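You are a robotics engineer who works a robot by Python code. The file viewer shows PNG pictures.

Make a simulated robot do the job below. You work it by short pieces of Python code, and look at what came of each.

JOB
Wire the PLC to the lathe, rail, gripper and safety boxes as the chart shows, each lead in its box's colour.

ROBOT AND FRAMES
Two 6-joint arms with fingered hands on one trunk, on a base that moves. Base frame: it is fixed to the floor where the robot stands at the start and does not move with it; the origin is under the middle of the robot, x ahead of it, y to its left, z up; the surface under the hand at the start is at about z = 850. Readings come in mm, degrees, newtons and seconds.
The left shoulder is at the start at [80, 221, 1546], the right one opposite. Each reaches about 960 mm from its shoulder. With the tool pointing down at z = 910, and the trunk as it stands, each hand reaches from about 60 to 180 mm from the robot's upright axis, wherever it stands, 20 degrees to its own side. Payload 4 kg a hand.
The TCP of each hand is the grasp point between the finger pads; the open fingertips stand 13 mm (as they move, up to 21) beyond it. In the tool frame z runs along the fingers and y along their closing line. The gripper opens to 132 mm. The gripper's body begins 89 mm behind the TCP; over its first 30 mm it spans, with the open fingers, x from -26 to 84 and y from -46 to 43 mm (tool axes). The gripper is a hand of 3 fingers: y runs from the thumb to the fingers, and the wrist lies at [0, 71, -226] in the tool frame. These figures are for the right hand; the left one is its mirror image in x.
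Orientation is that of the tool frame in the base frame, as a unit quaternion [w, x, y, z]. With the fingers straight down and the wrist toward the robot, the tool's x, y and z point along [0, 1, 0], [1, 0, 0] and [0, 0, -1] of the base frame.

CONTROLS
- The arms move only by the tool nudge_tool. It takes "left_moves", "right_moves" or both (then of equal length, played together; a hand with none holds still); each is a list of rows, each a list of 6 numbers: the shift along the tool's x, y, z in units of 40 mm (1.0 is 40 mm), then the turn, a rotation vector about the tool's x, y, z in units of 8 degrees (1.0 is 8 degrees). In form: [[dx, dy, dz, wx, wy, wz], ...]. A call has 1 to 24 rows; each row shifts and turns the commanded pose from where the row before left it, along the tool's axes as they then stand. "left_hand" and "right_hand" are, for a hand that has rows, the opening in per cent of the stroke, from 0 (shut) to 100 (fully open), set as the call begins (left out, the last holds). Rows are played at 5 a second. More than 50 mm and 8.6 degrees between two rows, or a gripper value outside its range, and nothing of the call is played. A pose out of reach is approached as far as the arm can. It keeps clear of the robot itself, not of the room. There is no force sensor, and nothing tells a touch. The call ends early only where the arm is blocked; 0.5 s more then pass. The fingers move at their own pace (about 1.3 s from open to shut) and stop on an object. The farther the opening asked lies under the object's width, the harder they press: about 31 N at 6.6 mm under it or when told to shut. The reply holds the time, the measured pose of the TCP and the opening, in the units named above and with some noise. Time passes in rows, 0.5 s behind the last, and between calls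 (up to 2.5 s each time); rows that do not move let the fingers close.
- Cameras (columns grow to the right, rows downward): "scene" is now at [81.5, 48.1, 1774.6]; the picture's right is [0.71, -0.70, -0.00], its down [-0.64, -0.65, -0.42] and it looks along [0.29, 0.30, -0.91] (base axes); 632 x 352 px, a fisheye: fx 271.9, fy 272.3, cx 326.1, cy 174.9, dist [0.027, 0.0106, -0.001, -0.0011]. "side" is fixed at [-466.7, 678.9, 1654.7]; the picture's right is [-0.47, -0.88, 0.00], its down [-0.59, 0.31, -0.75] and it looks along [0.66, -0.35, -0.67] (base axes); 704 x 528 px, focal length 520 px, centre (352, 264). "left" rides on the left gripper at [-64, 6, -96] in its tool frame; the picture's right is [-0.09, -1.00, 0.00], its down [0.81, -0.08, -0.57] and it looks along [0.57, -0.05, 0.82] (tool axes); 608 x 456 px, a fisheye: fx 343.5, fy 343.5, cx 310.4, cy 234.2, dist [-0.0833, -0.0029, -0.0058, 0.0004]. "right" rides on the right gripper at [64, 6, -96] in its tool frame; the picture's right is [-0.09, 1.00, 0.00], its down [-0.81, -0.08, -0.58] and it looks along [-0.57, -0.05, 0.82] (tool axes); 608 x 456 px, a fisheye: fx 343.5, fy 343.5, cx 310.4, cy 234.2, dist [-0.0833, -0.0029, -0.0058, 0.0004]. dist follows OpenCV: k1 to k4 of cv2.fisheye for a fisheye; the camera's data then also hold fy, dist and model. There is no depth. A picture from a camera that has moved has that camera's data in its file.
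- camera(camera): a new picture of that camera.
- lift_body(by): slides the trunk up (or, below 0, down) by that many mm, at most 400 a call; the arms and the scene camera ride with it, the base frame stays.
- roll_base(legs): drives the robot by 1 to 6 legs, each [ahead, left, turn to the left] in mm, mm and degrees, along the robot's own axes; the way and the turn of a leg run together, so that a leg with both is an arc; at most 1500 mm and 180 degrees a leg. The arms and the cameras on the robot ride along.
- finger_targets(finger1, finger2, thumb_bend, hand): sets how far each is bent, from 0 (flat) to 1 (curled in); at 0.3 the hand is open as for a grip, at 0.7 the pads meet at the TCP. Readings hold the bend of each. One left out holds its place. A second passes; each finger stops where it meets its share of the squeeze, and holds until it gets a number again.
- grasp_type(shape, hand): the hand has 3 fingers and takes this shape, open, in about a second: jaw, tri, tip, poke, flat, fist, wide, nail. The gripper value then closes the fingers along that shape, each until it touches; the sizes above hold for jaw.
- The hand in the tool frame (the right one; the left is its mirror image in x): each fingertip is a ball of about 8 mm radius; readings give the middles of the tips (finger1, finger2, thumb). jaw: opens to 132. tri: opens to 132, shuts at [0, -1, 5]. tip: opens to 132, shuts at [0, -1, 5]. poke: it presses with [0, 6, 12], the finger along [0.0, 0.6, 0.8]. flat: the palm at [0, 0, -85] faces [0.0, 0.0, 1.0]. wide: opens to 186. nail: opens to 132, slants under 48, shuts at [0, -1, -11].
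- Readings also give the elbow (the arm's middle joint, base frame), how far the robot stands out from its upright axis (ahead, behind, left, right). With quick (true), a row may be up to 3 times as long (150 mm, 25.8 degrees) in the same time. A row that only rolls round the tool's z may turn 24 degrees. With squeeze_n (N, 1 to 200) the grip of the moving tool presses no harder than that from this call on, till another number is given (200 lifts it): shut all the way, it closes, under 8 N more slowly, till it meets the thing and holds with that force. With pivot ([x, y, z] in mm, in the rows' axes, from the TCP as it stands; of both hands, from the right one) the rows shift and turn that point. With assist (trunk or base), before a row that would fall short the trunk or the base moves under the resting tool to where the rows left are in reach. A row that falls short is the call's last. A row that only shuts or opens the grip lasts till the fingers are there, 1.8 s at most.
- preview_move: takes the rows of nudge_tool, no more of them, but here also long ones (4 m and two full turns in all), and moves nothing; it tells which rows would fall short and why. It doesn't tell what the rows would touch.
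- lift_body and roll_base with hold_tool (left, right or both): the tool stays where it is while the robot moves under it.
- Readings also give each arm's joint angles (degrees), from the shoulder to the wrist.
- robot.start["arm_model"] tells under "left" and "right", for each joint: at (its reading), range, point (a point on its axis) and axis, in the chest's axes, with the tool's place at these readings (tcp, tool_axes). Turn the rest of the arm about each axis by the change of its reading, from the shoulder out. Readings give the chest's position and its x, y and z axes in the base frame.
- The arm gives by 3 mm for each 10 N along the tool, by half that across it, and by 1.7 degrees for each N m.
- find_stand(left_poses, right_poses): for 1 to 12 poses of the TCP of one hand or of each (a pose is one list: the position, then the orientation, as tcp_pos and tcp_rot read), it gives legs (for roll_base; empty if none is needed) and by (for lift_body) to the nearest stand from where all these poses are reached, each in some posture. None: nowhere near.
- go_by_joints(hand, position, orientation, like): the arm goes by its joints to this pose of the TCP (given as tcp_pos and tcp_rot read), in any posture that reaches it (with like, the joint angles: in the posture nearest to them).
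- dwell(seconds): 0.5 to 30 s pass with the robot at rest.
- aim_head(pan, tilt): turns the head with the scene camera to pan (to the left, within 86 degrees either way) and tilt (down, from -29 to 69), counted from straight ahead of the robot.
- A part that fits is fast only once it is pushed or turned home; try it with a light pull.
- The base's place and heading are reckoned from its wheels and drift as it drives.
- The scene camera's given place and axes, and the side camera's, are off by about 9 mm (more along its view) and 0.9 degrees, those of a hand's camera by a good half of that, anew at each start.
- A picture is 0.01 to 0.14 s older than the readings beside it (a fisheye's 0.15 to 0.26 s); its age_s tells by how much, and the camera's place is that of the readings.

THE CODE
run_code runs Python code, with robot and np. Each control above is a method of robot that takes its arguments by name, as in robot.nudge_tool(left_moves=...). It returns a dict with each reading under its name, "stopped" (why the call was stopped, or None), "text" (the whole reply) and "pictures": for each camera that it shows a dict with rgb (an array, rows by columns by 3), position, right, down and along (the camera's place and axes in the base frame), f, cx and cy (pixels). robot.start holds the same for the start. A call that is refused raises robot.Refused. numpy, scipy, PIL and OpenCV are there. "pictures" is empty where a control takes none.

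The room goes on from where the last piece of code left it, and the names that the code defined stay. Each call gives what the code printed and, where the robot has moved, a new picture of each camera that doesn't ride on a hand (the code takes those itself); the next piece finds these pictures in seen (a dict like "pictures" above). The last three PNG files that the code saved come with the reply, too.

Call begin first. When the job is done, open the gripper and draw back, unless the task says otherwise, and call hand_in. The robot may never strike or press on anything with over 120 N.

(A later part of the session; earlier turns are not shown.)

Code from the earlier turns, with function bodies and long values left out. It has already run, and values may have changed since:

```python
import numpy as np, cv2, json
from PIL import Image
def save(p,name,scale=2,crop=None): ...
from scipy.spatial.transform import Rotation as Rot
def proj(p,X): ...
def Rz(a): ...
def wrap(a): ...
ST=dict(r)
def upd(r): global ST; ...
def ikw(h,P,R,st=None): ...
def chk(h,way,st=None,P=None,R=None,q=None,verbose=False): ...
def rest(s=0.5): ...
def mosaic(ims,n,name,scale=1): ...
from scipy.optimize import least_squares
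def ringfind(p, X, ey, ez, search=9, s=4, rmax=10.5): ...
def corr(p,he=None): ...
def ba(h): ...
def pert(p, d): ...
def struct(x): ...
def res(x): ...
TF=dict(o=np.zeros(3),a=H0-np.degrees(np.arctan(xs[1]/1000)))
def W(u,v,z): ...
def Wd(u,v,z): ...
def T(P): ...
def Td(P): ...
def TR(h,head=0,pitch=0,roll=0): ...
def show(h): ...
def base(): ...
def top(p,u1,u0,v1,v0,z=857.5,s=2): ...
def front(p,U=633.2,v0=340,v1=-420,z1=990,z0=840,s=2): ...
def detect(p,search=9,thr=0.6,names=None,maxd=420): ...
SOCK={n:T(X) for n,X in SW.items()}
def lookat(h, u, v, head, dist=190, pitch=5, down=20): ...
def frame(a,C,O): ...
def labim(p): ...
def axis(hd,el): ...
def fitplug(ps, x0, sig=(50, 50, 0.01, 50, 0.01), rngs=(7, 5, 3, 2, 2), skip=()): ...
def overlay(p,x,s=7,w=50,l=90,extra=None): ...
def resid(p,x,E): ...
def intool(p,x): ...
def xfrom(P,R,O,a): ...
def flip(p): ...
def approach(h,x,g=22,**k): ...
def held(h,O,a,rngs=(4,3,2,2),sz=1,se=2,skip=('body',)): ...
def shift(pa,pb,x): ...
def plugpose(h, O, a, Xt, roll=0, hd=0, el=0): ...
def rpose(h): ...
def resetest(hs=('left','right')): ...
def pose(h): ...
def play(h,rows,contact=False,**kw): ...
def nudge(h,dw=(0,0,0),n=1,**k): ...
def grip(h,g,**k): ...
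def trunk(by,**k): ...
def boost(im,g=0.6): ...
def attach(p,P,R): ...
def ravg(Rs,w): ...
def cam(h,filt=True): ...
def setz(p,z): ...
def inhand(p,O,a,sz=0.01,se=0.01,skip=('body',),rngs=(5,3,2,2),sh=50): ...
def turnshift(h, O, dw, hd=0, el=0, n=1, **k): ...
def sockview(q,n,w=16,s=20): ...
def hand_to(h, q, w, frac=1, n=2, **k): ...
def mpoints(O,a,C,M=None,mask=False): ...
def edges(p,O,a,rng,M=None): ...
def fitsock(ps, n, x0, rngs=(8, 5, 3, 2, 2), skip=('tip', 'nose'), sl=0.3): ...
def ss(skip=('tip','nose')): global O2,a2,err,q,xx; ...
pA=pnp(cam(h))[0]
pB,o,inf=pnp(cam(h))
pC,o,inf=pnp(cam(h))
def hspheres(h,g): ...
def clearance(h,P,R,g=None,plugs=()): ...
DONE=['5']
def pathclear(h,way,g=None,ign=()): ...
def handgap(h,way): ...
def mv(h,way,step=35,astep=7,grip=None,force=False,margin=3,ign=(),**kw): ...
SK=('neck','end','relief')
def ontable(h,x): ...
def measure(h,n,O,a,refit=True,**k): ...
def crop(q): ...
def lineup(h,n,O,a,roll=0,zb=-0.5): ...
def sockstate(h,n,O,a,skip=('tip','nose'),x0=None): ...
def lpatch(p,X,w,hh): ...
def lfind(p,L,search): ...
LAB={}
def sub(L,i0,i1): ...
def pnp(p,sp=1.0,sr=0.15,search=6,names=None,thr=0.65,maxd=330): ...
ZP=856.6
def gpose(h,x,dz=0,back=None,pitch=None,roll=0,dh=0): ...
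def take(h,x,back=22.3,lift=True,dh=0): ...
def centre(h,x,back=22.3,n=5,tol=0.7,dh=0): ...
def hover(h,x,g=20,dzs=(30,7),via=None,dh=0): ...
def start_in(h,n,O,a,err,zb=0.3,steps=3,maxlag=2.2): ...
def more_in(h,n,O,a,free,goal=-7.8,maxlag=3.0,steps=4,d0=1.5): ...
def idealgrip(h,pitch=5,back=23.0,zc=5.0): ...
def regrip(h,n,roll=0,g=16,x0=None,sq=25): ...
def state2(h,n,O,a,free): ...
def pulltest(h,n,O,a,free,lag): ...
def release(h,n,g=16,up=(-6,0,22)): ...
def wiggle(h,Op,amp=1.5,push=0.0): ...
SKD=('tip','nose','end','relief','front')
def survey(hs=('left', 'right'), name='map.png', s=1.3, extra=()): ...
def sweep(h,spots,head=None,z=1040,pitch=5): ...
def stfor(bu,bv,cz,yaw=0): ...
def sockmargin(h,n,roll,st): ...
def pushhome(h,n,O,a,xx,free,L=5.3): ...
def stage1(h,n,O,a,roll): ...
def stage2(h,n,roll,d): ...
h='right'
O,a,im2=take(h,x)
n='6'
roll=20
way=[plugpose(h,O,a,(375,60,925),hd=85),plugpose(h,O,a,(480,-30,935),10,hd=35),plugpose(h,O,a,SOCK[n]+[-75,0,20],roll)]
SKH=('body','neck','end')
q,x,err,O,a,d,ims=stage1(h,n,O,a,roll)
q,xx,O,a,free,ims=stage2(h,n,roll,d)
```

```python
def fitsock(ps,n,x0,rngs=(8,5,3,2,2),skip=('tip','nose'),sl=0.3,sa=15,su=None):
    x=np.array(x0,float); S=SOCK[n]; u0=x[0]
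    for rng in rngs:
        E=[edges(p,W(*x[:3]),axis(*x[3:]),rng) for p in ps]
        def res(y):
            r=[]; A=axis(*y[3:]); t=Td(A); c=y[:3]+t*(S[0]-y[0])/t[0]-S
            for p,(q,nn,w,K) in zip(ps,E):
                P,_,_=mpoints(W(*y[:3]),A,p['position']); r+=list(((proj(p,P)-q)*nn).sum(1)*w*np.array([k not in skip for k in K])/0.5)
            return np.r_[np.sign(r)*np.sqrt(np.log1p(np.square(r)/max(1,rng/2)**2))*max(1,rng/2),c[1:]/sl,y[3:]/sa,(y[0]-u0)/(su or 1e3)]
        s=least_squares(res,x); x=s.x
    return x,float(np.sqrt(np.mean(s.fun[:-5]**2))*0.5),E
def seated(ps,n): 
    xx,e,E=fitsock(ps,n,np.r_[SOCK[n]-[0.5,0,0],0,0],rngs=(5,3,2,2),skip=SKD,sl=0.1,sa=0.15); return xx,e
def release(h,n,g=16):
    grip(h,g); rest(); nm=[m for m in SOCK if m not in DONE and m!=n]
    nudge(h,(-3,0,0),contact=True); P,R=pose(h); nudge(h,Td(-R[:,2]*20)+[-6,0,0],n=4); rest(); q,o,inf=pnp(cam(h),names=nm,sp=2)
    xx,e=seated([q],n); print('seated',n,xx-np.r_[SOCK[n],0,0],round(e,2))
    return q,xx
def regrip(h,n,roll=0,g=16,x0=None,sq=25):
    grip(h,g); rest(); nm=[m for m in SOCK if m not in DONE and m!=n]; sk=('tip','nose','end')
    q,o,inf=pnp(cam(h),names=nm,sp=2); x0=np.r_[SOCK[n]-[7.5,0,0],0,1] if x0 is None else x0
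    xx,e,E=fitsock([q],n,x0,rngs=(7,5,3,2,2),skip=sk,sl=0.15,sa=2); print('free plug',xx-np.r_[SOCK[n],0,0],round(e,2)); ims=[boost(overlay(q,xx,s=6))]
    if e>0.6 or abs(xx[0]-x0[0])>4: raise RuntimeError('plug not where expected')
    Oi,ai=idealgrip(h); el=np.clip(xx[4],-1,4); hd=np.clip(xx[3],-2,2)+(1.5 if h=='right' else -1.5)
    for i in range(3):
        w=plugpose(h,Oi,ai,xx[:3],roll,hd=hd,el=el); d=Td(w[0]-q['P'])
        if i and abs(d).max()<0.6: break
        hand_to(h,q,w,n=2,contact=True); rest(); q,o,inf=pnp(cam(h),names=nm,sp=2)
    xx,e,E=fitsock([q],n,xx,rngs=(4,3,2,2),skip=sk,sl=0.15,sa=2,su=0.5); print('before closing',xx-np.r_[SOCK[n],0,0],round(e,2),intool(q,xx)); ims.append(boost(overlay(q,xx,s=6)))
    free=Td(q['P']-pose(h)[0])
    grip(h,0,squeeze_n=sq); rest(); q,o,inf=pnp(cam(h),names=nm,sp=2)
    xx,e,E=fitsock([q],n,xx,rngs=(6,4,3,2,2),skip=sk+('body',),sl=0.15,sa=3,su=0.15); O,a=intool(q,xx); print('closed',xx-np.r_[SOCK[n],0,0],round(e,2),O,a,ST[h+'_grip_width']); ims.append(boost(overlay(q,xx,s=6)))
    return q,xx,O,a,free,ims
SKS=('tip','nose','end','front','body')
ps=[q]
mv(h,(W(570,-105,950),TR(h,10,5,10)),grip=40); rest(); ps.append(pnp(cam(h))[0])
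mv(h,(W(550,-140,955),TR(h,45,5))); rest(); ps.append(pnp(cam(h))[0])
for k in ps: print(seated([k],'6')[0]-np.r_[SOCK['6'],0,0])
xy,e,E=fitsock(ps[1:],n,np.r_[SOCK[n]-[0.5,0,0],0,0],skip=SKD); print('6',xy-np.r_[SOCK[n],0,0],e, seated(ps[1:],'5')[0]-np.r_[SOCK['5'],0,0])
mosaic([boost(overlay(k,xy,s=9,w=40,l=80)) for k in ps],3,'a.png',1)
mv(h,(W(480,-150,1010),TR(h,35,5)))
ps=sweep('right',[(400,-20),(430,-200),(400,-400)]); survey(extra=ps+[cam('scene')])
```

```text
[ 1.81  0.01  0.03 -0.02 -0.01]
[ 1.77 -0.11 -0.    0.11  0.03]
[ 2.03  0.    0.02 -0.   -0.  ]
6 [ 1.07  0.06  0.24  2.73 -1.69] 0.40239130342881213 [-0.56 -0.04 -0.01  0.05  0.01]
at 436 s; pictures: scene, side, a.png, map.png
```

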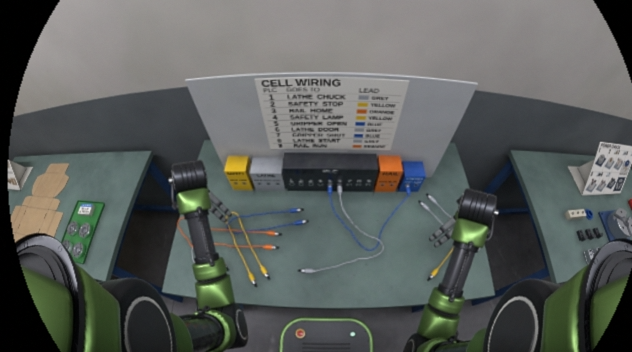

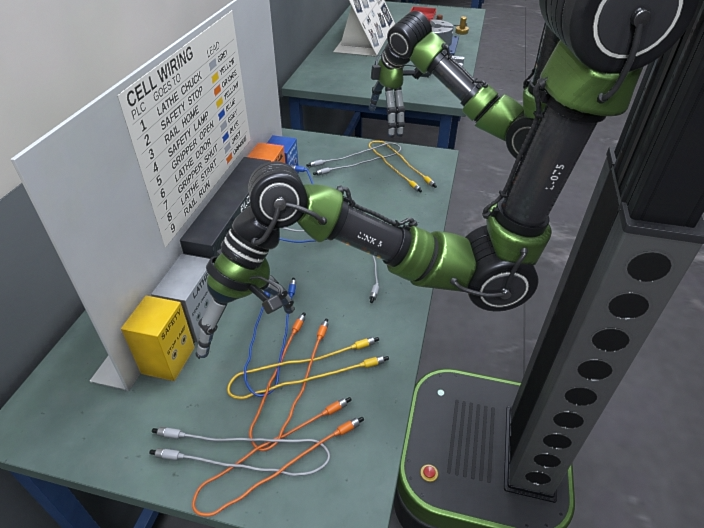

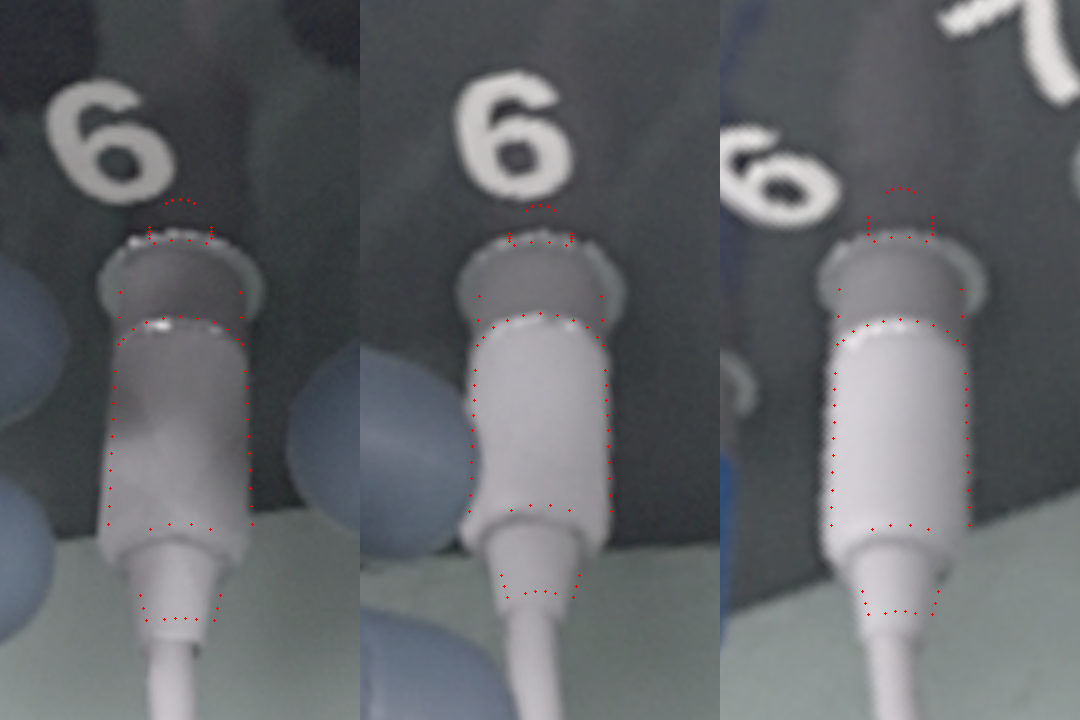

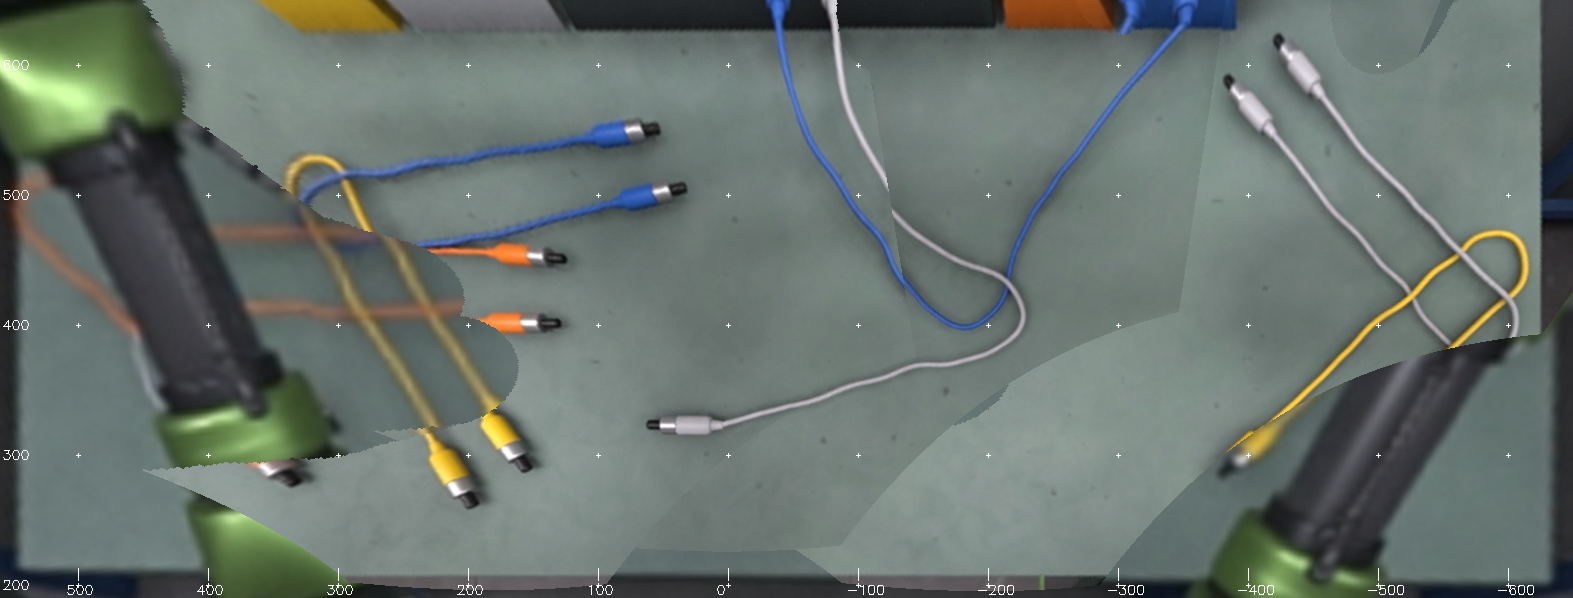

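```python
GREY=False
_ed=edges
def edges(p,O,a,rng,M=None):
    q,n,w,K=_ed(p,O,a,rng,M)
    if GREY: w=w*np.array([0.15 if k=='joint' else 1 for k in K])
    return q,n,w,K
SKD=('tip','nose','relief','front','ring')
GREY=True; print([seated([k],'6')[0][0]-633.2 for k in ps]); GREY=False; print([seated([k],'5')[0][0]-633.2 for k in (pA,pB,pC)])
def seqmargin(h,seq,st,sign=-1):
    s=[z for z in ikw(h,*seq[0],st) if np.sign(z[1][5])==sign and abs(z[1][0])<107]
    if not s: return -99,None
    m,j,q=chkf(h,seq,st,s[0][1]); return (min(m,s[0][0]) if j<40 else -50),s[0][1]
def chkf(h,seq,st,q):
    mm=99;jump=0;P,R=seq[0]
    for (P1,R1) in seq[1:]:
        rv=Rot.from_matrix(R.T@R1).as_rotvec(); n=int(max(1,np.ceil(np.linalg.norm(P1-P)/60),np.ceil(np.degrees(np.linalg.norm(rv))/10)))
        for i in range(1,n+1):
            s=ikw(h,P+(P1-P)*i/n,R@Rot.from_rotvec(rv*i/n).as_matrix(),st)
            if not s: return -99,999,q
            m,q1=min(s,key=lambda x:np.abs(wrap(x[1]-q)).max()); jump=max(jump,np.abs(q1-q).max()); q=q1; mm=min(mm,m)
        P,R=P1,R1
    return mm,jump,q
def findstand(h,seq,yaws=(0,),top_=6,bus=(-70,-13,40,90),bvs=(-220,-160,-100,-35,30,90,150),czs=(1440,1500,1545,1580),cap=14):
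    b=base(); out=[]
    for yw in yaws:
      for bu in bus:
        for bv in bvs:
            for cz in czs:
                m,q=seqmargin(h,seq,stfor(bu-5,bv,cz,yw))
                if m>0: out.append((min(m,cap)-np.hypot(bu-b[0],bv-b[1])/40-abs(cz-b[3])/100-abs(yw-b[2])/8,round(m,1),(bu,bv,yw,cz),q))
    out.sort(key=lambda z:-z[0])
    for z in out[:top_]: print(z[1:])
    return out
def nominal(h): return idealgrip(h,3,22.5,8.6)
def carryseq(h,x,vias,n,roll):
    O,a=nominal(h)
    return [gpose(h,x,60),gpose(h,x,0),gpose(h,x,30)]+[plugpose(h,O,a,v[:3],v[4],hd=v[3]) for v in vias]+[plugpose(h,O,a,SOCK[n]+[-70,0,20],roll),plugpose(h,*idealgrip(h,7,23,5),SOCK[n]+[5,0,0],roll)]
xb=np.array([505,42,ZP,-78,0])
for hh,ro,vias in(('right',20,[(500,20,925,-50,20)]),('left',10,[(500,20,925,-50,0)])):
    print(hh); findstand(hh,carryseq(hh,xb,vias,'7',ro))
```

```text
[np.float64(-0.5438614548297664), np.float64(1.0513836532282994), np.float64(-0.4932641917209821)]
[np.float64(-0.8014030772164915), np.float64(-0.42823975757198696), np.float64(-0.4049518797012297)]
right
left
(np.float64(4.8), (-13, -160, 0, 1500), array([   0.19,   -2.34,    0.  ,  102.78,   -6.17,  -60.61, -165.99]))
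(np.float64(5.2), (40, -160, 0, 1545), array([   0.22,  -10.46,    0.  ,  103.34,   -6.7 ,  -53.09, -165.01]))
(np.float64(4.3), (90, -100, 0, 1580), array([ -12.56,  -16.42,    0.  ,  102.57,  -17.87,  -49.23, -147.12]))
(np.float64(5.3), (90, -160, 0, 1580), array([   0.26,  -17.39,    0.  ,  103.34,   -7.39,  -46.21, -163.95]))
(np.float64(0.6), (90, -160, 0, 1545), array([   0.26,  -18.07,    0.  ,  109.75,   -6.78,  -51.89, -164.88]))
at 436 s; pictures: none, as the robot has not moved
```

```python
def landmarks(p,search,maxd=400):
    o=detect(p,search=search,thr=0.68,names=[m for m in SOCK if m not in DONE],maxd=maxd); X={k:SOCK[k] for k in o}
    for k,L in LAB.items():
        Xw=W(*L['X']); uv=proj(p,Xw[None])[0]
        if 20<uv[0]<588 and 20<uv[1]<436 and np.linalg.norm(Xw-p['position'])<maxd:
            uv,s_=lfind(p,L,search)
            if s_>0.82: o[k]=(uv,s_); X[k]=L['X']
    return np.array([X[k] for k in o]).reshape(-1,3),np.array([v[0] for v in o.values()]).reshape(-1,2)
def relocalize(ps,search=13):
    for it in range(2):
        ob=[landmarks(p,search if it==0 else 5) for p in ps]; C=W(633,-40,0); o0=TF['o'].copy(); a0=TF['a']
        def tf(d): R=Rz(np.radians(d[2])); return C+np.r_[d[:2],0]+R@(o0-C),a0+d[2]
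        def res(d):
            o,a=tf(d); r=[]
            for i,(p,(X,uv)) in enumerate(zip(ps,ob)):
                e=d[3+6*i:9+6*i]; r+=list(e/np.array([.5,.5,.5,.08,.08,.08]))
                if len(X): r+=list(((proj(pert(p,e),X@Rz(np.radians(a)).T+o)-uv)/0.3).ravel())
            return np.r_[r,d[:2]/15,d[2]/1.0]
        s=least_squares(res,np.zeros(3+6*len(ps)),loss='soft_l1'); TF['o'],TF['a']=tf(s.x)
        print('reloc',[len(o[0]) for o in ob],Td(np.r_[s.x[:2],0])[:2],round(s.x[2],2),'rms',round(s.fun.std(),2))
def drive(bu,bv,yaw=0,cz=None,check=True):
    b=base()
    if cz is not None and cz-b[3]>3: trunk(min(cz-b[3],ST['trunk travel left (down, up)'][1]-1))
    d=Rz(np.radians(-b[2]))@np.array([bu-b[0],bv-b[1],0]); dy=yaw-b[2]
    for hh in('left','right'):
        P,R=pose(hh); B0=W(b[0],b[1],0)
        for t in(0.5,1):
            Rd=Rz(np.radians(dy*t)); c=clearance(hh,B0+Wd(bu-b[0],bv-b[1],0)*t+Rd@(P-B0)+[0,0,min(0,(cz or b[3])-base()[3])*(t==1)],Rd@R,None,DONE)
            if check and(min(c['box'],c['plug'],c['board'])<20 or c['table']<40): raise RuntimeError(f'{hh} {c}')
    legs=[]
    if np.linalg.norm(d)>5: legs.append([float(d[0]),float(d[1]),0 if abs(dy)>3 else float(dy)])
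    if abs(dy)>3: legs.append([0,0,float(dy)])
    if legs: r=upd(robot.roll_base(legs=legs))
    b=base()
    if cz is not None and cz-b[3]<-3: trunk(cz-b[3])
    rest(1); resetest(); print('base',base())
def park(h,u=None,v=None):
    b=base(); s=1 if h=='left' else -1; Rb=Rz(np.radians(b[2])); X=np.array([b[0],b[1],0])+Rb@np.array([420,s*300,0])
    mv(h,(W(u or min(X[0],480),v or X[1],1030),TR(h,b[2]-s*20,12)))
def reloc():
    ps=[cam('left'),cam('right')]; relocalize(ps); print('base',base()); return ps
park('left'); park('right')
drive(35,-150,0,1545); ps=reloc()
mosaic([flip(k) for k in ps],2,'a.png',1.2)
```

```text
base [  30.32 -154.63    0.17 1542.7 ]
reloc [14, 4] [-0.58 -1.82] 0.04 rms 0.47
reloc [14, 4] [-0.   -0.01] 0.0 rms 0.47
base [  30.83 -152.38    0.13 1542.7 ]
at 444 s; pictures: scene, side, a.png
```

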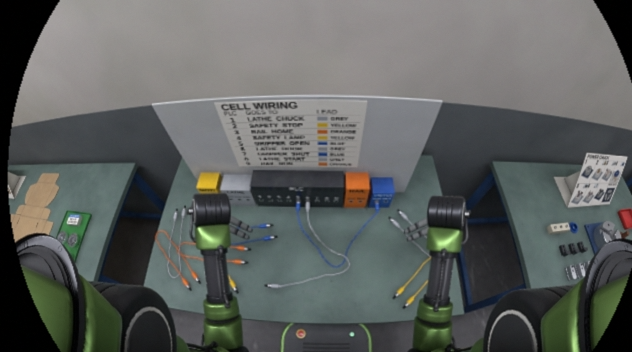

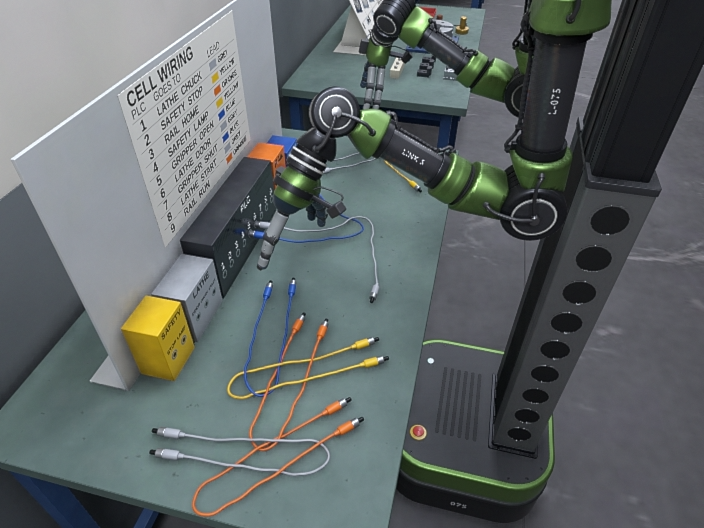

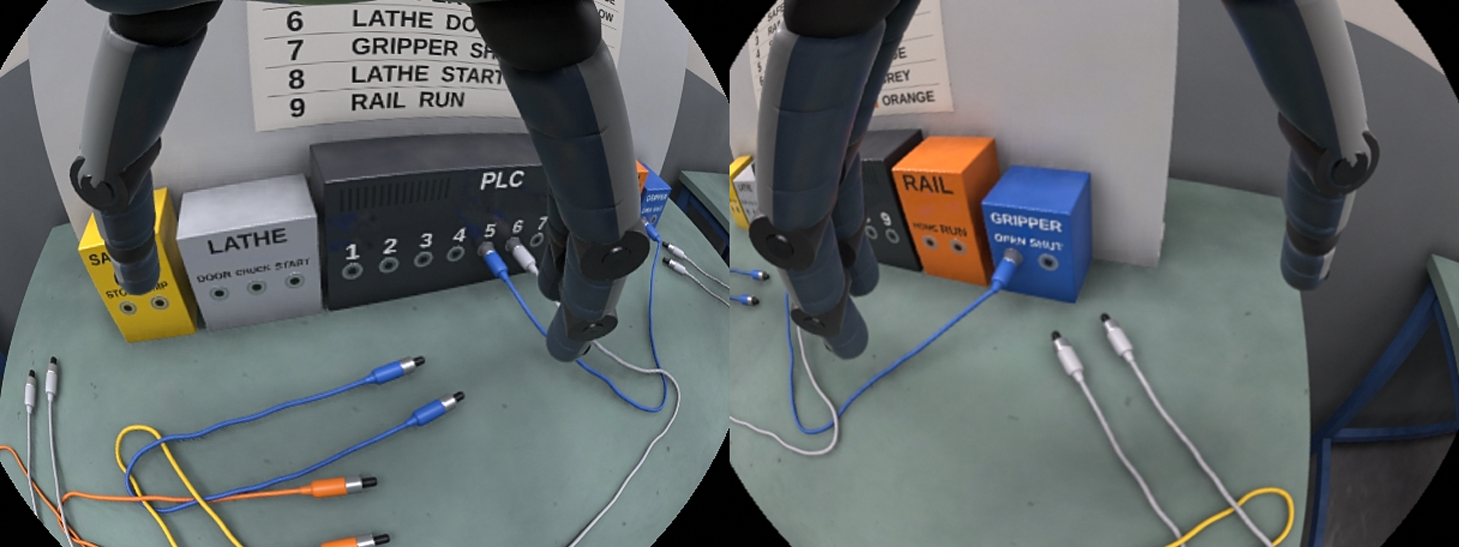

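```python
h='left'; GREY=False
def locate(h,x,dz=70,g=20,name='b.png',via=None):
    x=np.array(x,float); mv(h,(via or [])+[gpose(h,x,dz)],grip=g); rest(); p=cam(h); best=None
    for du,dv in((0,0),(4,0),(-4,0),(0,4),(0,-4)):
        y,e,E=fitplug([p],x+[du,dv,0,0,0],rngs=(10,6,3,2,2),skip=SK); sc=e+0.02*(E[0][2]<0.3).sum()
        if best is None or sc<best[0]: best=(sc,y,e)
        if e<0.3 and sc<0.6: break
    _,x,e=best; print('located',x,round(e,2))
    mosaic([top(p,x[0]+110,x[0]-110,x[1]+130,x[1]-130,z=ZP,s=3),overlay(p,x)],2,name); return x,p
x,p=locate(h,(551,63,ZP,-84,0)); print(chk(h,[gpose(h,x,0)]))
```

```text
Traceback (most recent call last):
  File "code74", line 11, in <module>
    x,p=locate(h,(551,63,ZP,-84,0)); print(chk(h,[gpose(h,x,0)]))
        ~~~~~~^^^^^^^^^^^^^^^^^^^^^
  File "code74", line 4, in locate
    x=np.array(x,float); mv(h,(via or [])+[gpose(h,x,dz)],grip=g); rest(); p=cam(h); best=None
                         ~~^^^^^^^^^^^^^^^^^^^^^^^^^^^^^^^^^^^^^^
  File "code49", line 51, in mv
    if (m<0.5 or j>25) and not force: raise RuntimeError(f'path bad margin {m} jump {j} {q}')
                                      ^^^^^^^^^^^^^^^^^^^^^^^^^^^^^^^^^^^^^^^^^^^^^^^^^^^^^^^
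RuntimeError: path bad margin -4.0 jump 3.4 [   3.04   -2.22    0.     97.3     0.43  -54.74 -176.04]
at 444 s; pictures: none, as the robot has not moved
```

```python
def locate(h,x,dz=70,g=20,name='b.png',via=None,dh=0):
    x=np.array(x,float); 
    if via: mv(h,via,grip=g)
    elif g is not None and abs(ST[h+'_grip_width']-g*1.32)>5: grip(h,g)
    mv(h,gpose(h,x,dz,dh=dh)); rest(); p=cam(h); best=None
    for du,dv in((0,0),(4,0),(-4,0),(0,4),(0,-4)):
        y,e,E=fitplug([p],x+[du,dv,0,0,0],rngs=(10,6,3,2,2),skip=SK); sc=e+0.02*(E[0][2]<0.1).sum()
        if best is None or sc<best[0]: best=(sc,y,e)
        if e<0.3 and sc<0.6: break
    _,x,e=best; print('located',x,round(e,2))
    mosaic([top(p,x[0]+110,x[0]-110,x[1]+130,x[1]-130,z=ZP,s=3),overlay(p,x)],2,name); return x,p
x,p=locate(h,(551,63,ZP,-84,0),dh=8); print(chk(h,[gpose(h,x,0,dh=8)]))
x,p,ims=hover(h,x,dzs=(25,7),dh=8); O,a,im2=take(h,x,dh=8); mosaic(ims+im2,5,'a.png')
```

```text
located [552.    67.96 856.6  -81.87   0.  ] 0.22
(7.8, 3.3, array([   2.2 ,   -0.83,    0.  ,   84.26,   -9.72,  -43.97, -160.36]))
dz 25 [552.05  66.91 856.6  -81.89   0.  ] 0.21
dz 7 [551.65  67.46 856.6  -81.86   0.  ] 0.26
 O [23.17  2.84  9.77] a [0.99 0.15 0.05] e 0.27 cmd [547.89  89.82 864.  ] read [548.46  90.04 864.6 ]
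 O [23.2   2.83  9.73] a [0.99 0.15 0.05] e 0.28 cmd [548.29  88.87 864.  ] read [548.39  89.97 864.5 ]
 O [22.44  3.22  9.7 ] a [0.99 0.14 0.05] e 0.31 cmd [548.72  87.9  864.  ] read [548.12  88.93 864.5 ]
{'body': 0.38, 'end': 1.52, 'front': -0.26, 'joint': -0.05, 'neck': 0.94, 'nose': -0.01, 'relief': -0.53, 'ring': 0.05, 'tip': 0.65}
held [21.42  5.46  9.68] [1.   0.06 0.05] 0.58 13.0
lifted [21.87  5.06  9.71] [1.   0.02 0.05] 0.49 12.6
at 460 s; pictures: scene, side, b.png, a.png
```

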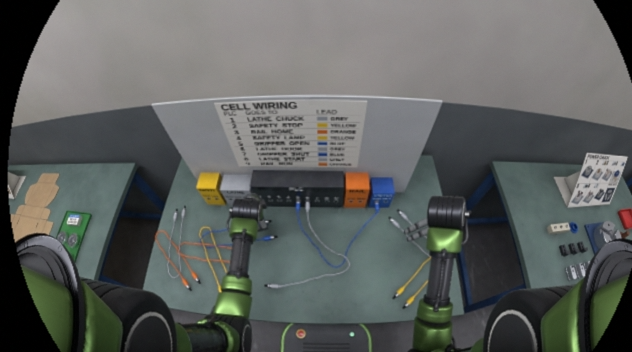

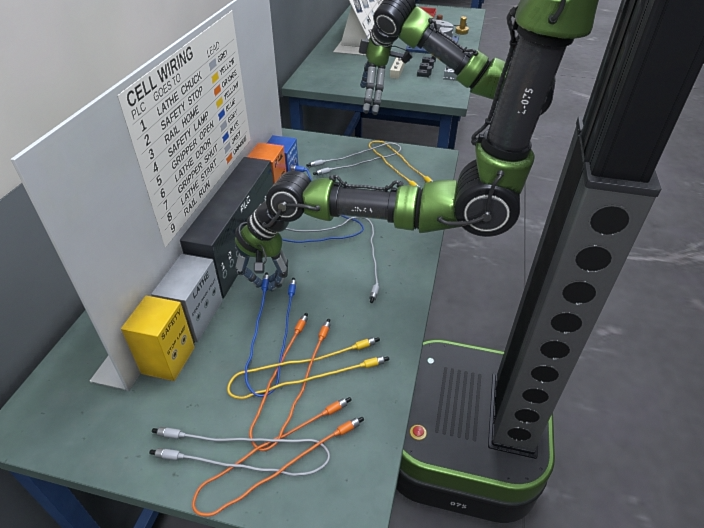

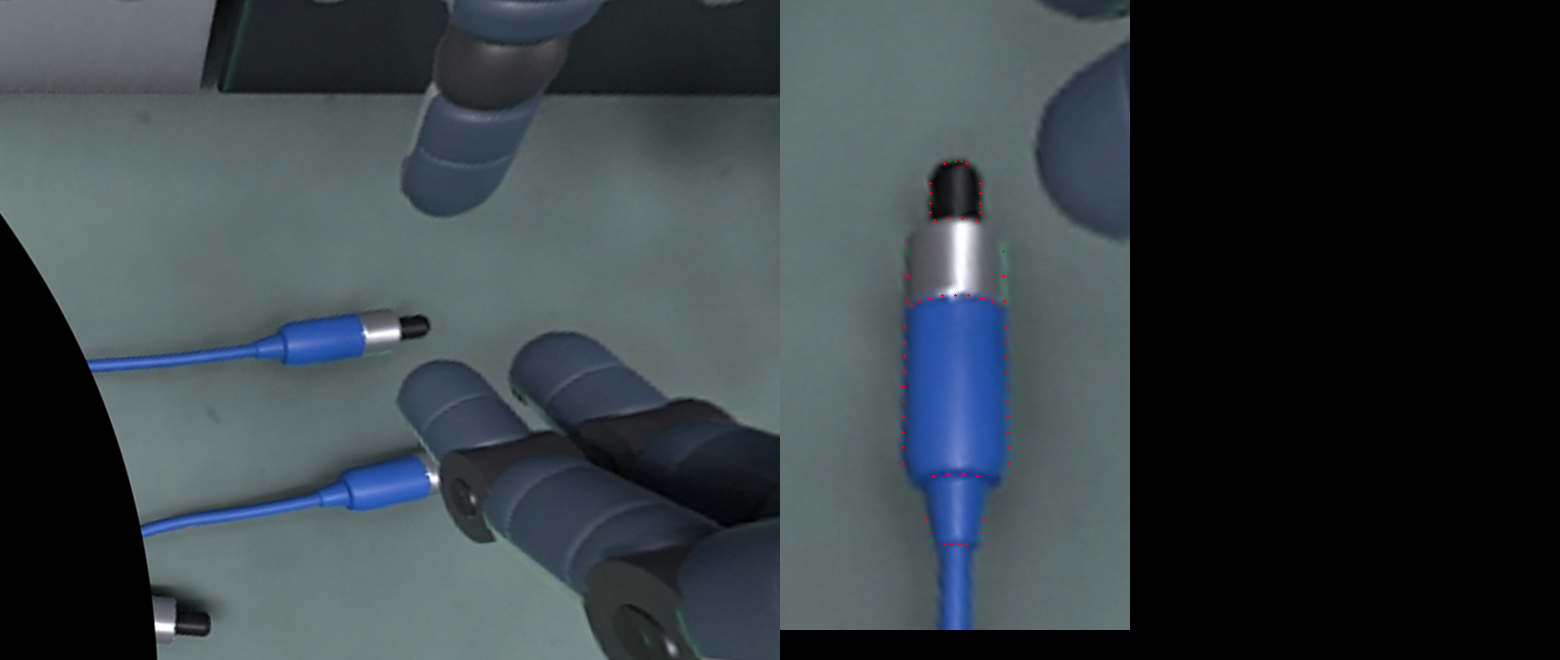

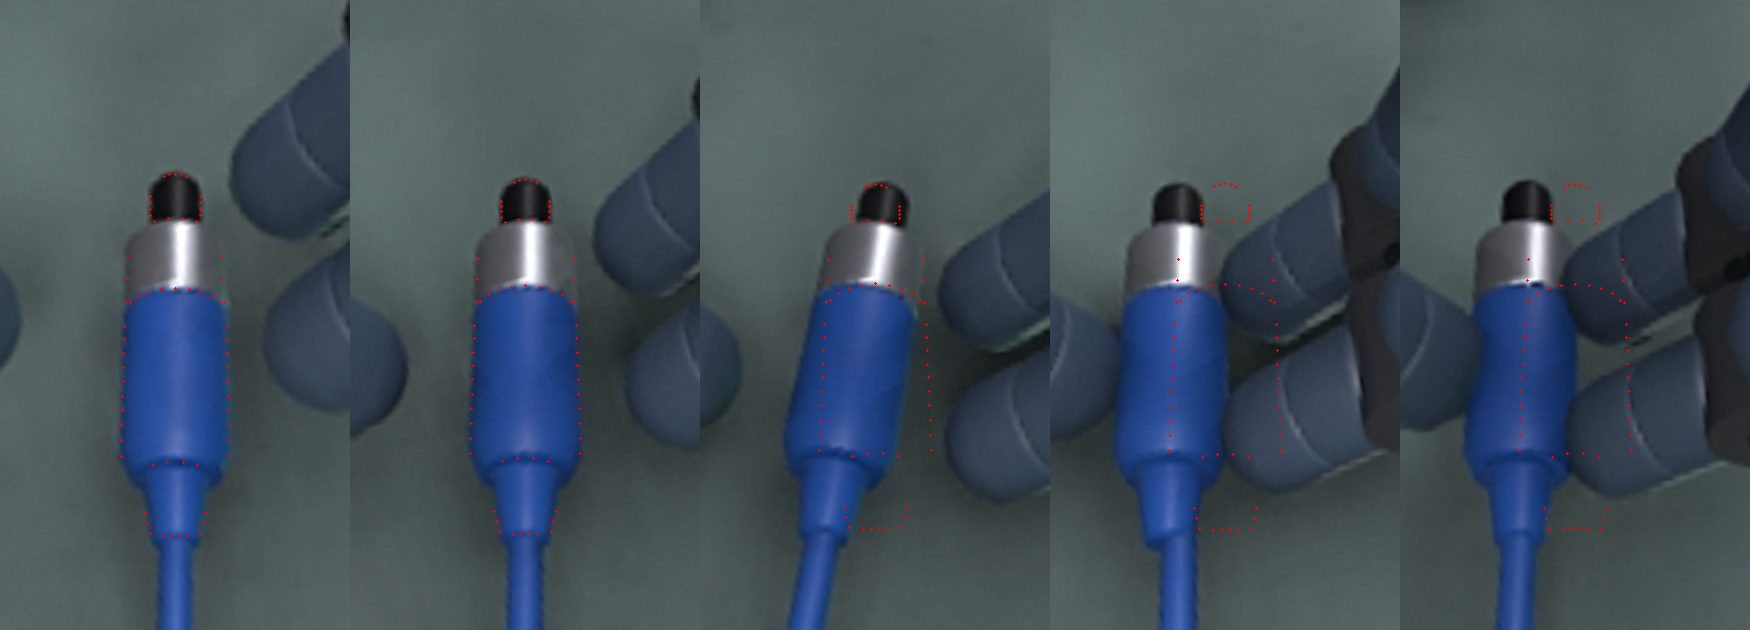

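```python
ZCH={'left':864.3,'right':865.2}
def ontable(h,x):
    p=setz(cam(h,False),ZCH[h]); x,e,E=fitplug([p],x,rngs=(5,3,2,2),skip=SK); O,a=intool(p,x); p['res']=resid(p,x,E[0]); return p,x,O,a,e
def heldfit(p,O0,a0):
    best=None; s=1 if p['h']=='left' else -1
    for y,ay in((-1.2,-0.05),(0.3,0),(-2.5,-0.08)):
        a1=np.array([s*1.,ay,a0[2]]); a1/=np.linalg.norm(a1); r=inhand(p,np.array([O0[0],y,O0[2]]),a1,skip=SKH,rngs=(6,4,3,2,2))
        if best is None or r[3]<best[3]: best=r
    return best
def take(h,x,back=22.3,dh=0,lift=26):
    P,R=gpose(h,x,0,back=back,dh=dh); P[2]=ZCH[h]-1.2
    mv(h,(P,R),step=4,contact=True,margin=0); rest()
    p,x,O,a=centre(h,x,back=back,dh=dh); print(p['res'])
    nudge(h,(0,0,-1),contact=True); grip(h,0,squeeze_n=10); rest()
    p1=setz(cam(h,False),ZCH[h]); O,a,x1,e=heldfit(p1,O,a); print('held',O,a,round(e,2),ST[h+'_grip_width'])
    nudge(h,(0,0,lift),n=4); rest(); p2=cam(h); O,a,x2,e=inhand(p2,O,a,skip=SKH); print('lifted',O,a,round(e,2),ST[h+'_grip_width'])
    return O,a,[overlay(p,x),overlay(p1,x1),overlay(p2,x2)]
p2=cam(h); O,a,x2,e=heldfit(p2,np.array([22,0,8.8]),a); print(O,a,e); save(overlay(p2,x2,s=8),'a.png',1)
n='7'; roll=10
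way=[plugpose(h,O,a,(545,40,935),hd=-65),plugpose(h,O,a,(540,-30,945),hd=-45)]
mv(h,way,step=14,astep=5); rest(); q,x,err,O,a=measure(h,n,O,a,sp=3)
save(cam('side'),'b.png',3,crop=(120,200,440,528))
```

```text
[21.7  -2.31  8.78] [1.   0.01 0.05] 0.43156279837925676
7 err [-94.02  79.54  44.07 -44.49   0.17] O [21.62 -2.82  8.78] a [0.   0.05] e 0.71 ['1', '2', '3', '7', '8', '9', 't1', 't2', 't5', 't6', 't7', 't8', 't9'] (array([-0.69, -1.18, -1.08]), 0.05, array([0.18, 0.25, 0.38])) w 12.9
at 463 s; pictures: scene, side, a.png, b.png
```

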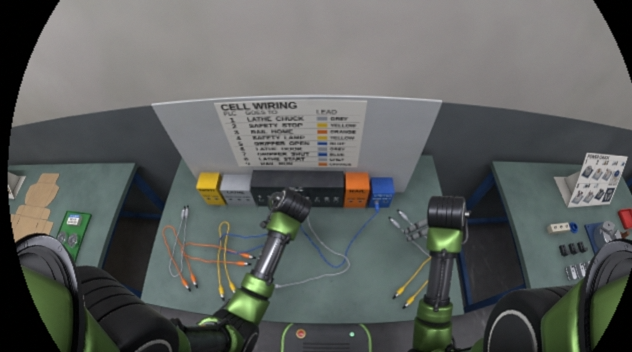

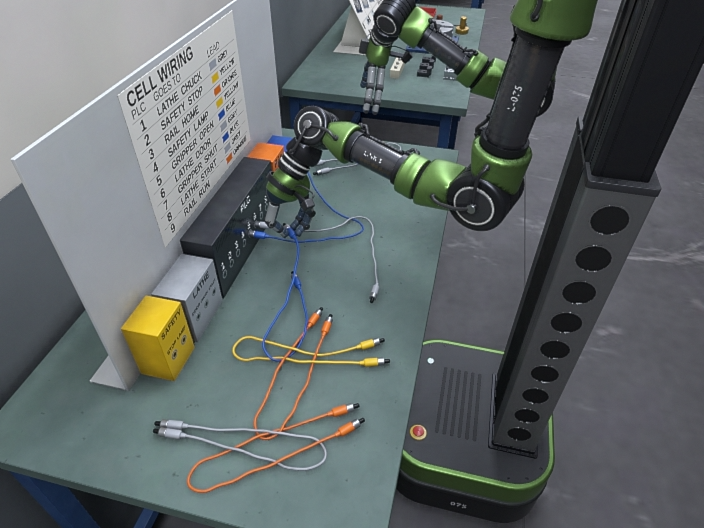

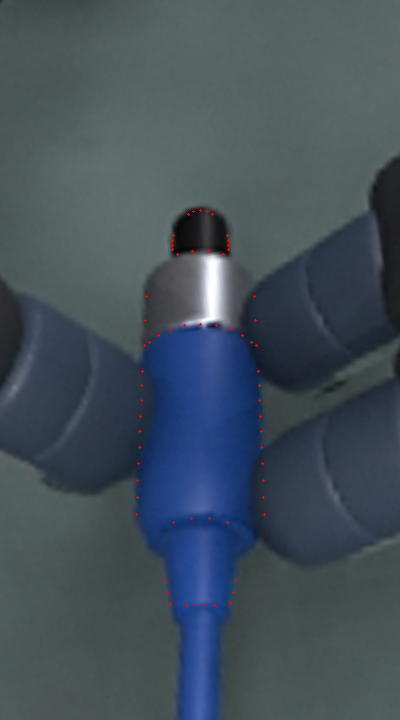

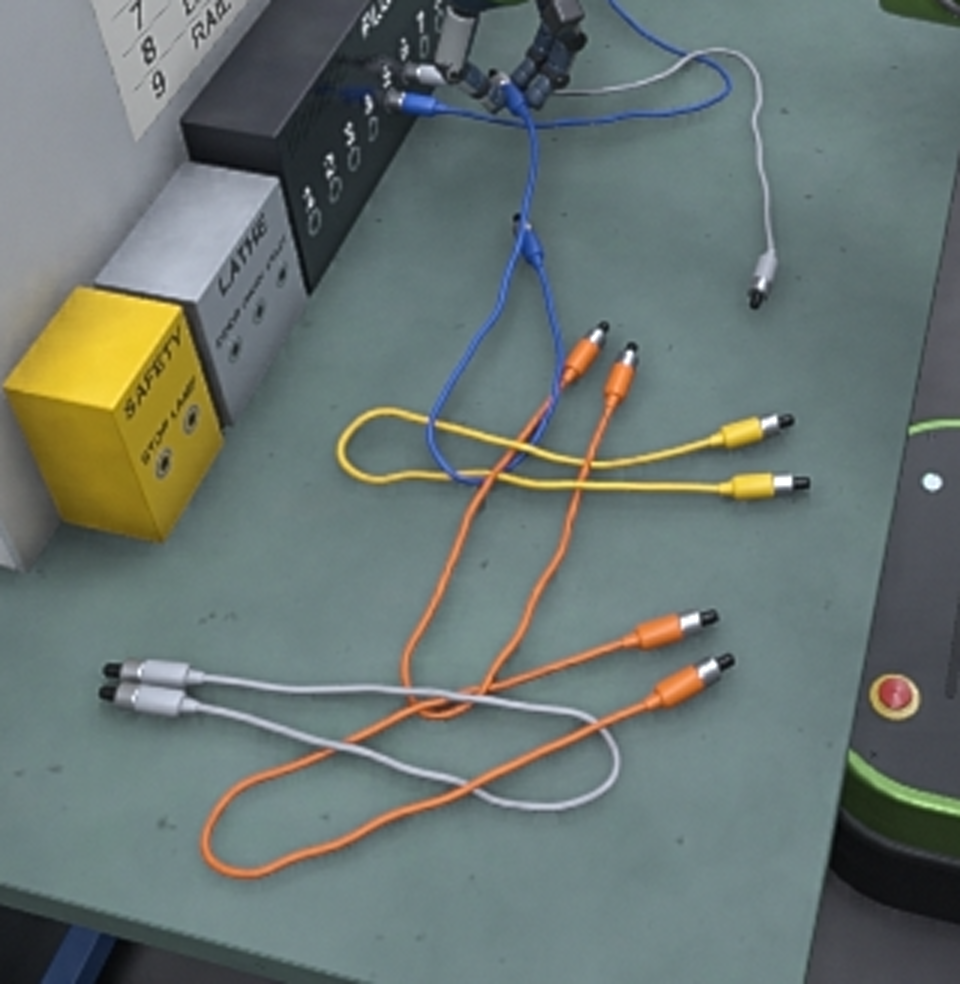

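```python
mv(h,[plugpose(h,O,a,(545,-85,945),5,hd=-20),plugpose(h,O,a,SOCK[n]+[-72,0,25],roll)],step=14,astep=5); rest()
q,x,err,O,a=measure(h,n,O,a,sp=3); save(boost(overlay(q,x,s=8)),'a.png',1)
q,x,err,O,a,d,ims=stage1(h,n,O,a,roll); mosaic(ims,4,'b.png',2)
```

```text
7 err [-71.34  -1.03  24.06   0.23  -0.04] O [21.18 -3.11  8.81] a [-0.    0.05] e 0.54 ['1', '7', '8', 'HOME', 'RUN', 't1', 't2', 't5', 't6', 't7', 't8', 'tRUN', 'tRA'] (array([-0.24, -1.36, -1.05]), 0.14, array([0.13, 0.11, 0.26])) w 12.9
7 err [-47.5   -4.92  -1.11  13.06   0.38] O [15.25  0.37  7.86] a [-0.22  0.09] e 0.36 ['1', '2', '3', '7', 'HOME', 'RUN', 't1', 't2', 't3', 't6', 't7', 't8', 'tHOME', 'tRUN', 'tRA'] (array([-0.03, -1.77, -1.46]), 0.11, array([0.09, 0.07, 0.17])) w 7.5
7 err [-23.63  -1.08  -0.04  -8.47  -0.09] O [18.35  0.54  7.99] a [-0.08  0.06] e 0.10 ['2', '3', '4', '7', 'HOME', 'RUN', 't3', 't4', 't7', 't8', 'tHOME', 'tRUN'] (array([-0.12, -2.27, -1.18]), 0.12, array([0.07, 0.07, 0.13])) w 0.0
7 err [-18.38   0.3    0.33  -1.57  -0.04] O [16.95  0.63  7.9 ] a [-0.06  0.06] e 0.16 ['1', '2', '3', '4', 'HOME', 'RUN', 't2', 't3', 't4', 't7', 'tHOME', 'tRA'] (array([-0.79, -2.04, -1.79]), 0.12, array([0.1 , 0.08, 0.11])) w 0.0
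7 err [-10.55   0.13   0.27  -1.6   -0.05] O [20.77  0.16  8.17] a [-0.06  0.06] e 0.29 ['1', '2', '3', '4', 'HOME', 'RUN', 't2', 't3', 't4', 't7', 'tHOME', 'tRA'] (array([-0.84, -2.06, -1.67]), 0.13, array([0.09, 0.08, 0.1 ])) w 0.0
7 err [-7.95 -0.6   0.43  4.24 -0.11] O [21.27  1.11  8.03] a [-0.15  0.08] e 0.29 ['1', '2', '3', '4', 'HOME', 'RUN', 't2', 't3', 't4', 't7', 'tHOME'] (array([-0.46, -1.68, -1.69]), 0.1, array([0.09, 0.08, 0.1 ])) w 0.0
    lag [ 0.19  0.27  0.16  0.   -0.05] progress 2.60
7 err [-3.89 -0.21  0.36 10.06 -0.1 ] O [22.9   0.77  8.17] a [-0.25  0.09] e 0.29 ['1', '2', '3', '4', 'HOME', 'RUN', 't2', 't3', 't4', 't7', 'tHOME'] (array([-0.97, -2.3 , -1.68]), 0.12, array([0.09, 0.08, 0.1 ])) w 0.0
    lag [ 0.58  0.45  0.1  -0.01 -0.04] progress 4.05
NOT ENTERED
at 479 s; pictures: scene, side, a.png, b.png
```

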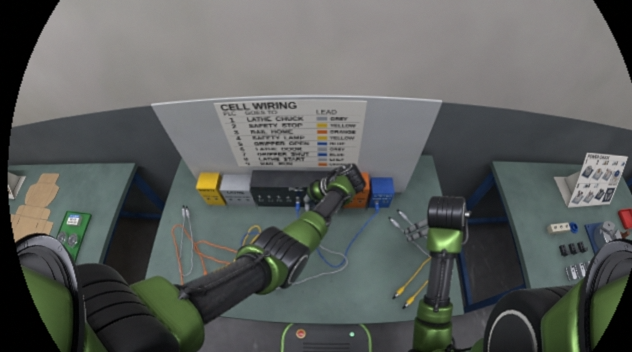

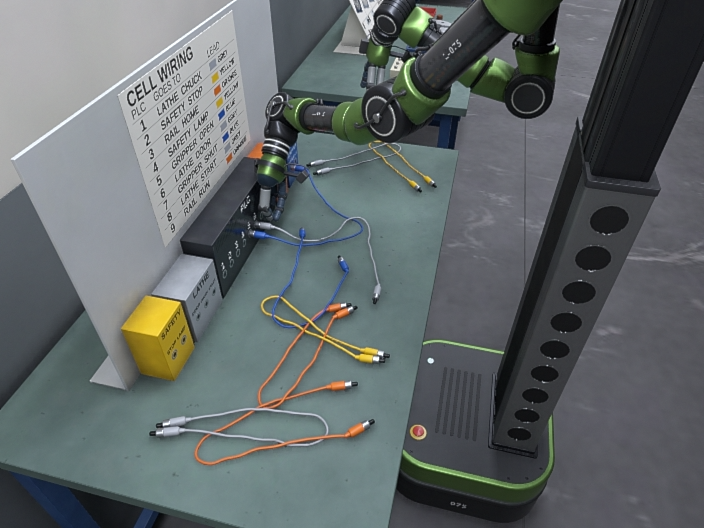

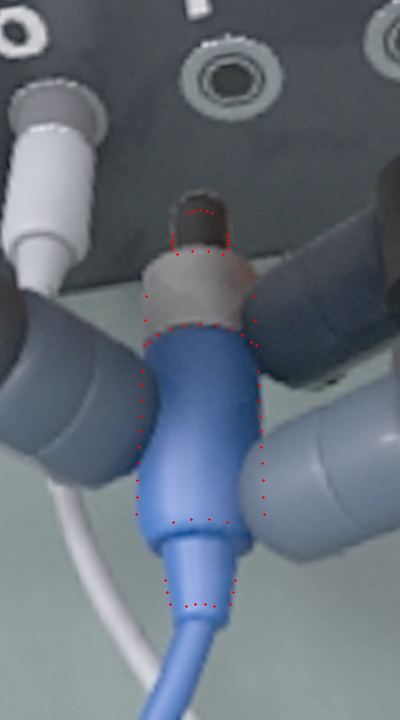

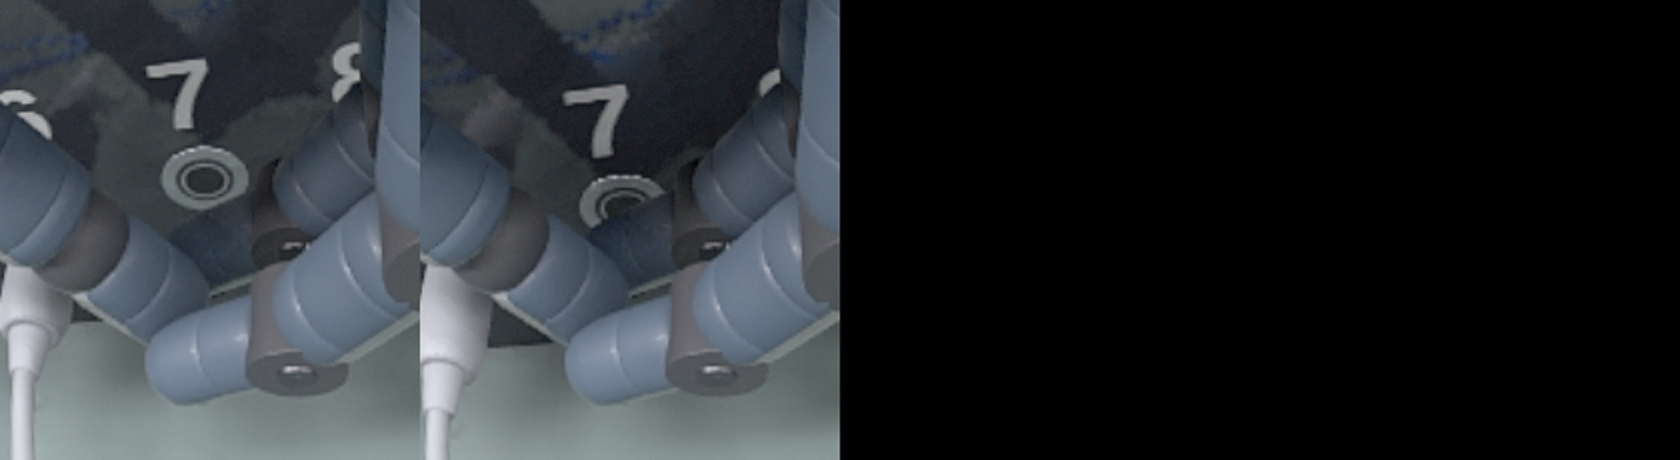

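```python
_meas=measure
def measure(h,n,O,a,refit=True,**k):
    r=_meas(h,n,O,a,refit,**k)
    if ST[h+'_grip_width']<8.5: raise RuntimeError('grip width low: plug slipping')
    return r
nudge(h,(-45,0,40),n=4); mv(h,(W(500,-100,1010),TR(h,-20,5)),grip=100)
ps=sweep('left',[(470,-80),(380,-20),(380,160),(520,180),(480,380),(360,380)],z=1020)
park('left',v=330); survey(extra=ps+[cam('scene')],s=1.3)
def zoommap(ps,u1,u0,v1,v0,name,s=3):
    J,I=np.mgrid[0:int((u1-u0)*s),0:int((v1-v0)*s)]
    X=W(u1,v1,854)+I[...,None]/s*Wd(0,-1,0)+J[...,None]/s*Wd(-1,0,0); best=np.zeros(I.shape); out=np.zeros(I.shape+(3,),np.uint8)
    for p in ps:
        uv=proj(p,X).astype(np.float32); D=X-p['position']; d=np.linalg.norm(D,axis=2); sc=np.abs(D[...,2])/d/d
        hh,ww=p['rgb'].shape[:2]; ok=(uv[...,0]>3)&(uv[...,0]<ww-3)&(uv[...,1]>3)&(uv[...,1]<hh-3)&(np.hypot(uv[...,0]-310,uv[...,1]-234)<315)
        m=np.ones((hh,ww),np.uint8); S=hspheres(p['h'],p.get('g',132)); S=S[S[:,2]>-92]; C=p['P']+S[:,:3]@p['R'].T
        for c_,u_,r_ in zip(C,proj(p,C),S[:,3]): cv2.circle(m,(int(u_[0]),int(u_[1])),int(343*(r_+5)/np.linalg.norm(c_-p['position'])),0,-1)
        ok&=cv2.remap(m,uv[...,0],uv[...,1],cv2.INTER_NEAREST)>0
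        im=cv2.remap(np.asarray(p['rgb']).astype(np.uint8),uv[...,0],uv[...,1],cv2.INTER_CUBIC); k=ok&(sc>best); out[k]=im[k]; best[k]=sc[k]
    for v in range(-650,650,50):
        cv2.putText(out,str(v),(int((v1-v)*s)-12,out.shape[0]-4),0,0.5,(255,255,255),1)
        for u in range(200,700,50): cv2.drawMarker(out,(int((v1-v)*s),int((u1-u)*s)),(255,255,255),cv2.MARKER_CROSS,5)
    for u in range(200,700,50): cv2.putText(out,str(u),(2,int((u1-u)*s)+4),0,0.5,(255,255,255),1)
    Image.fromarray(out).save(name)
zoommap(ps,640,220,480,-160,'z.png',2.5)
```

```text
Traceback (most recent call last):
  File "code78", line 8, in <module>
    ps=sweep('left',[(470,-80),(380,-20),(380,160),(520,180),(480,380),(360,380)],z=1020)
  File "code65", line 31, in sweep
    mv(h,(W(u,v,z),TR(h,-s*35 if head is None else head,pitch)),grip=100); rest(); p=cam(h); p['g']=132; ps.append(p)
    ~~^^^^^^^^^^^^^^^^^^^^^^^^^^^^^^^^^^^^^^^^^^^^^^^^^^^^^^^^^^^^^^^^^^^
  File "code49", line 51, in mv
    if (m<0.5 or j>25) and not force: raise RuntimeError(f'path bad margin {m} jump {j} {q}')
                                      ^^^^^^^^^^^^^^^^^^^^^^^^^^^^^^^^^^^^^^^^^^^^^^^^^^^^^^^
RuntimeError: path bad margin -4.6 jump 2.0 [  53.39   -6.95    0.    116.69    2.97  -69.34 -176.55]
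at 493 s; pictures: scene, side
```

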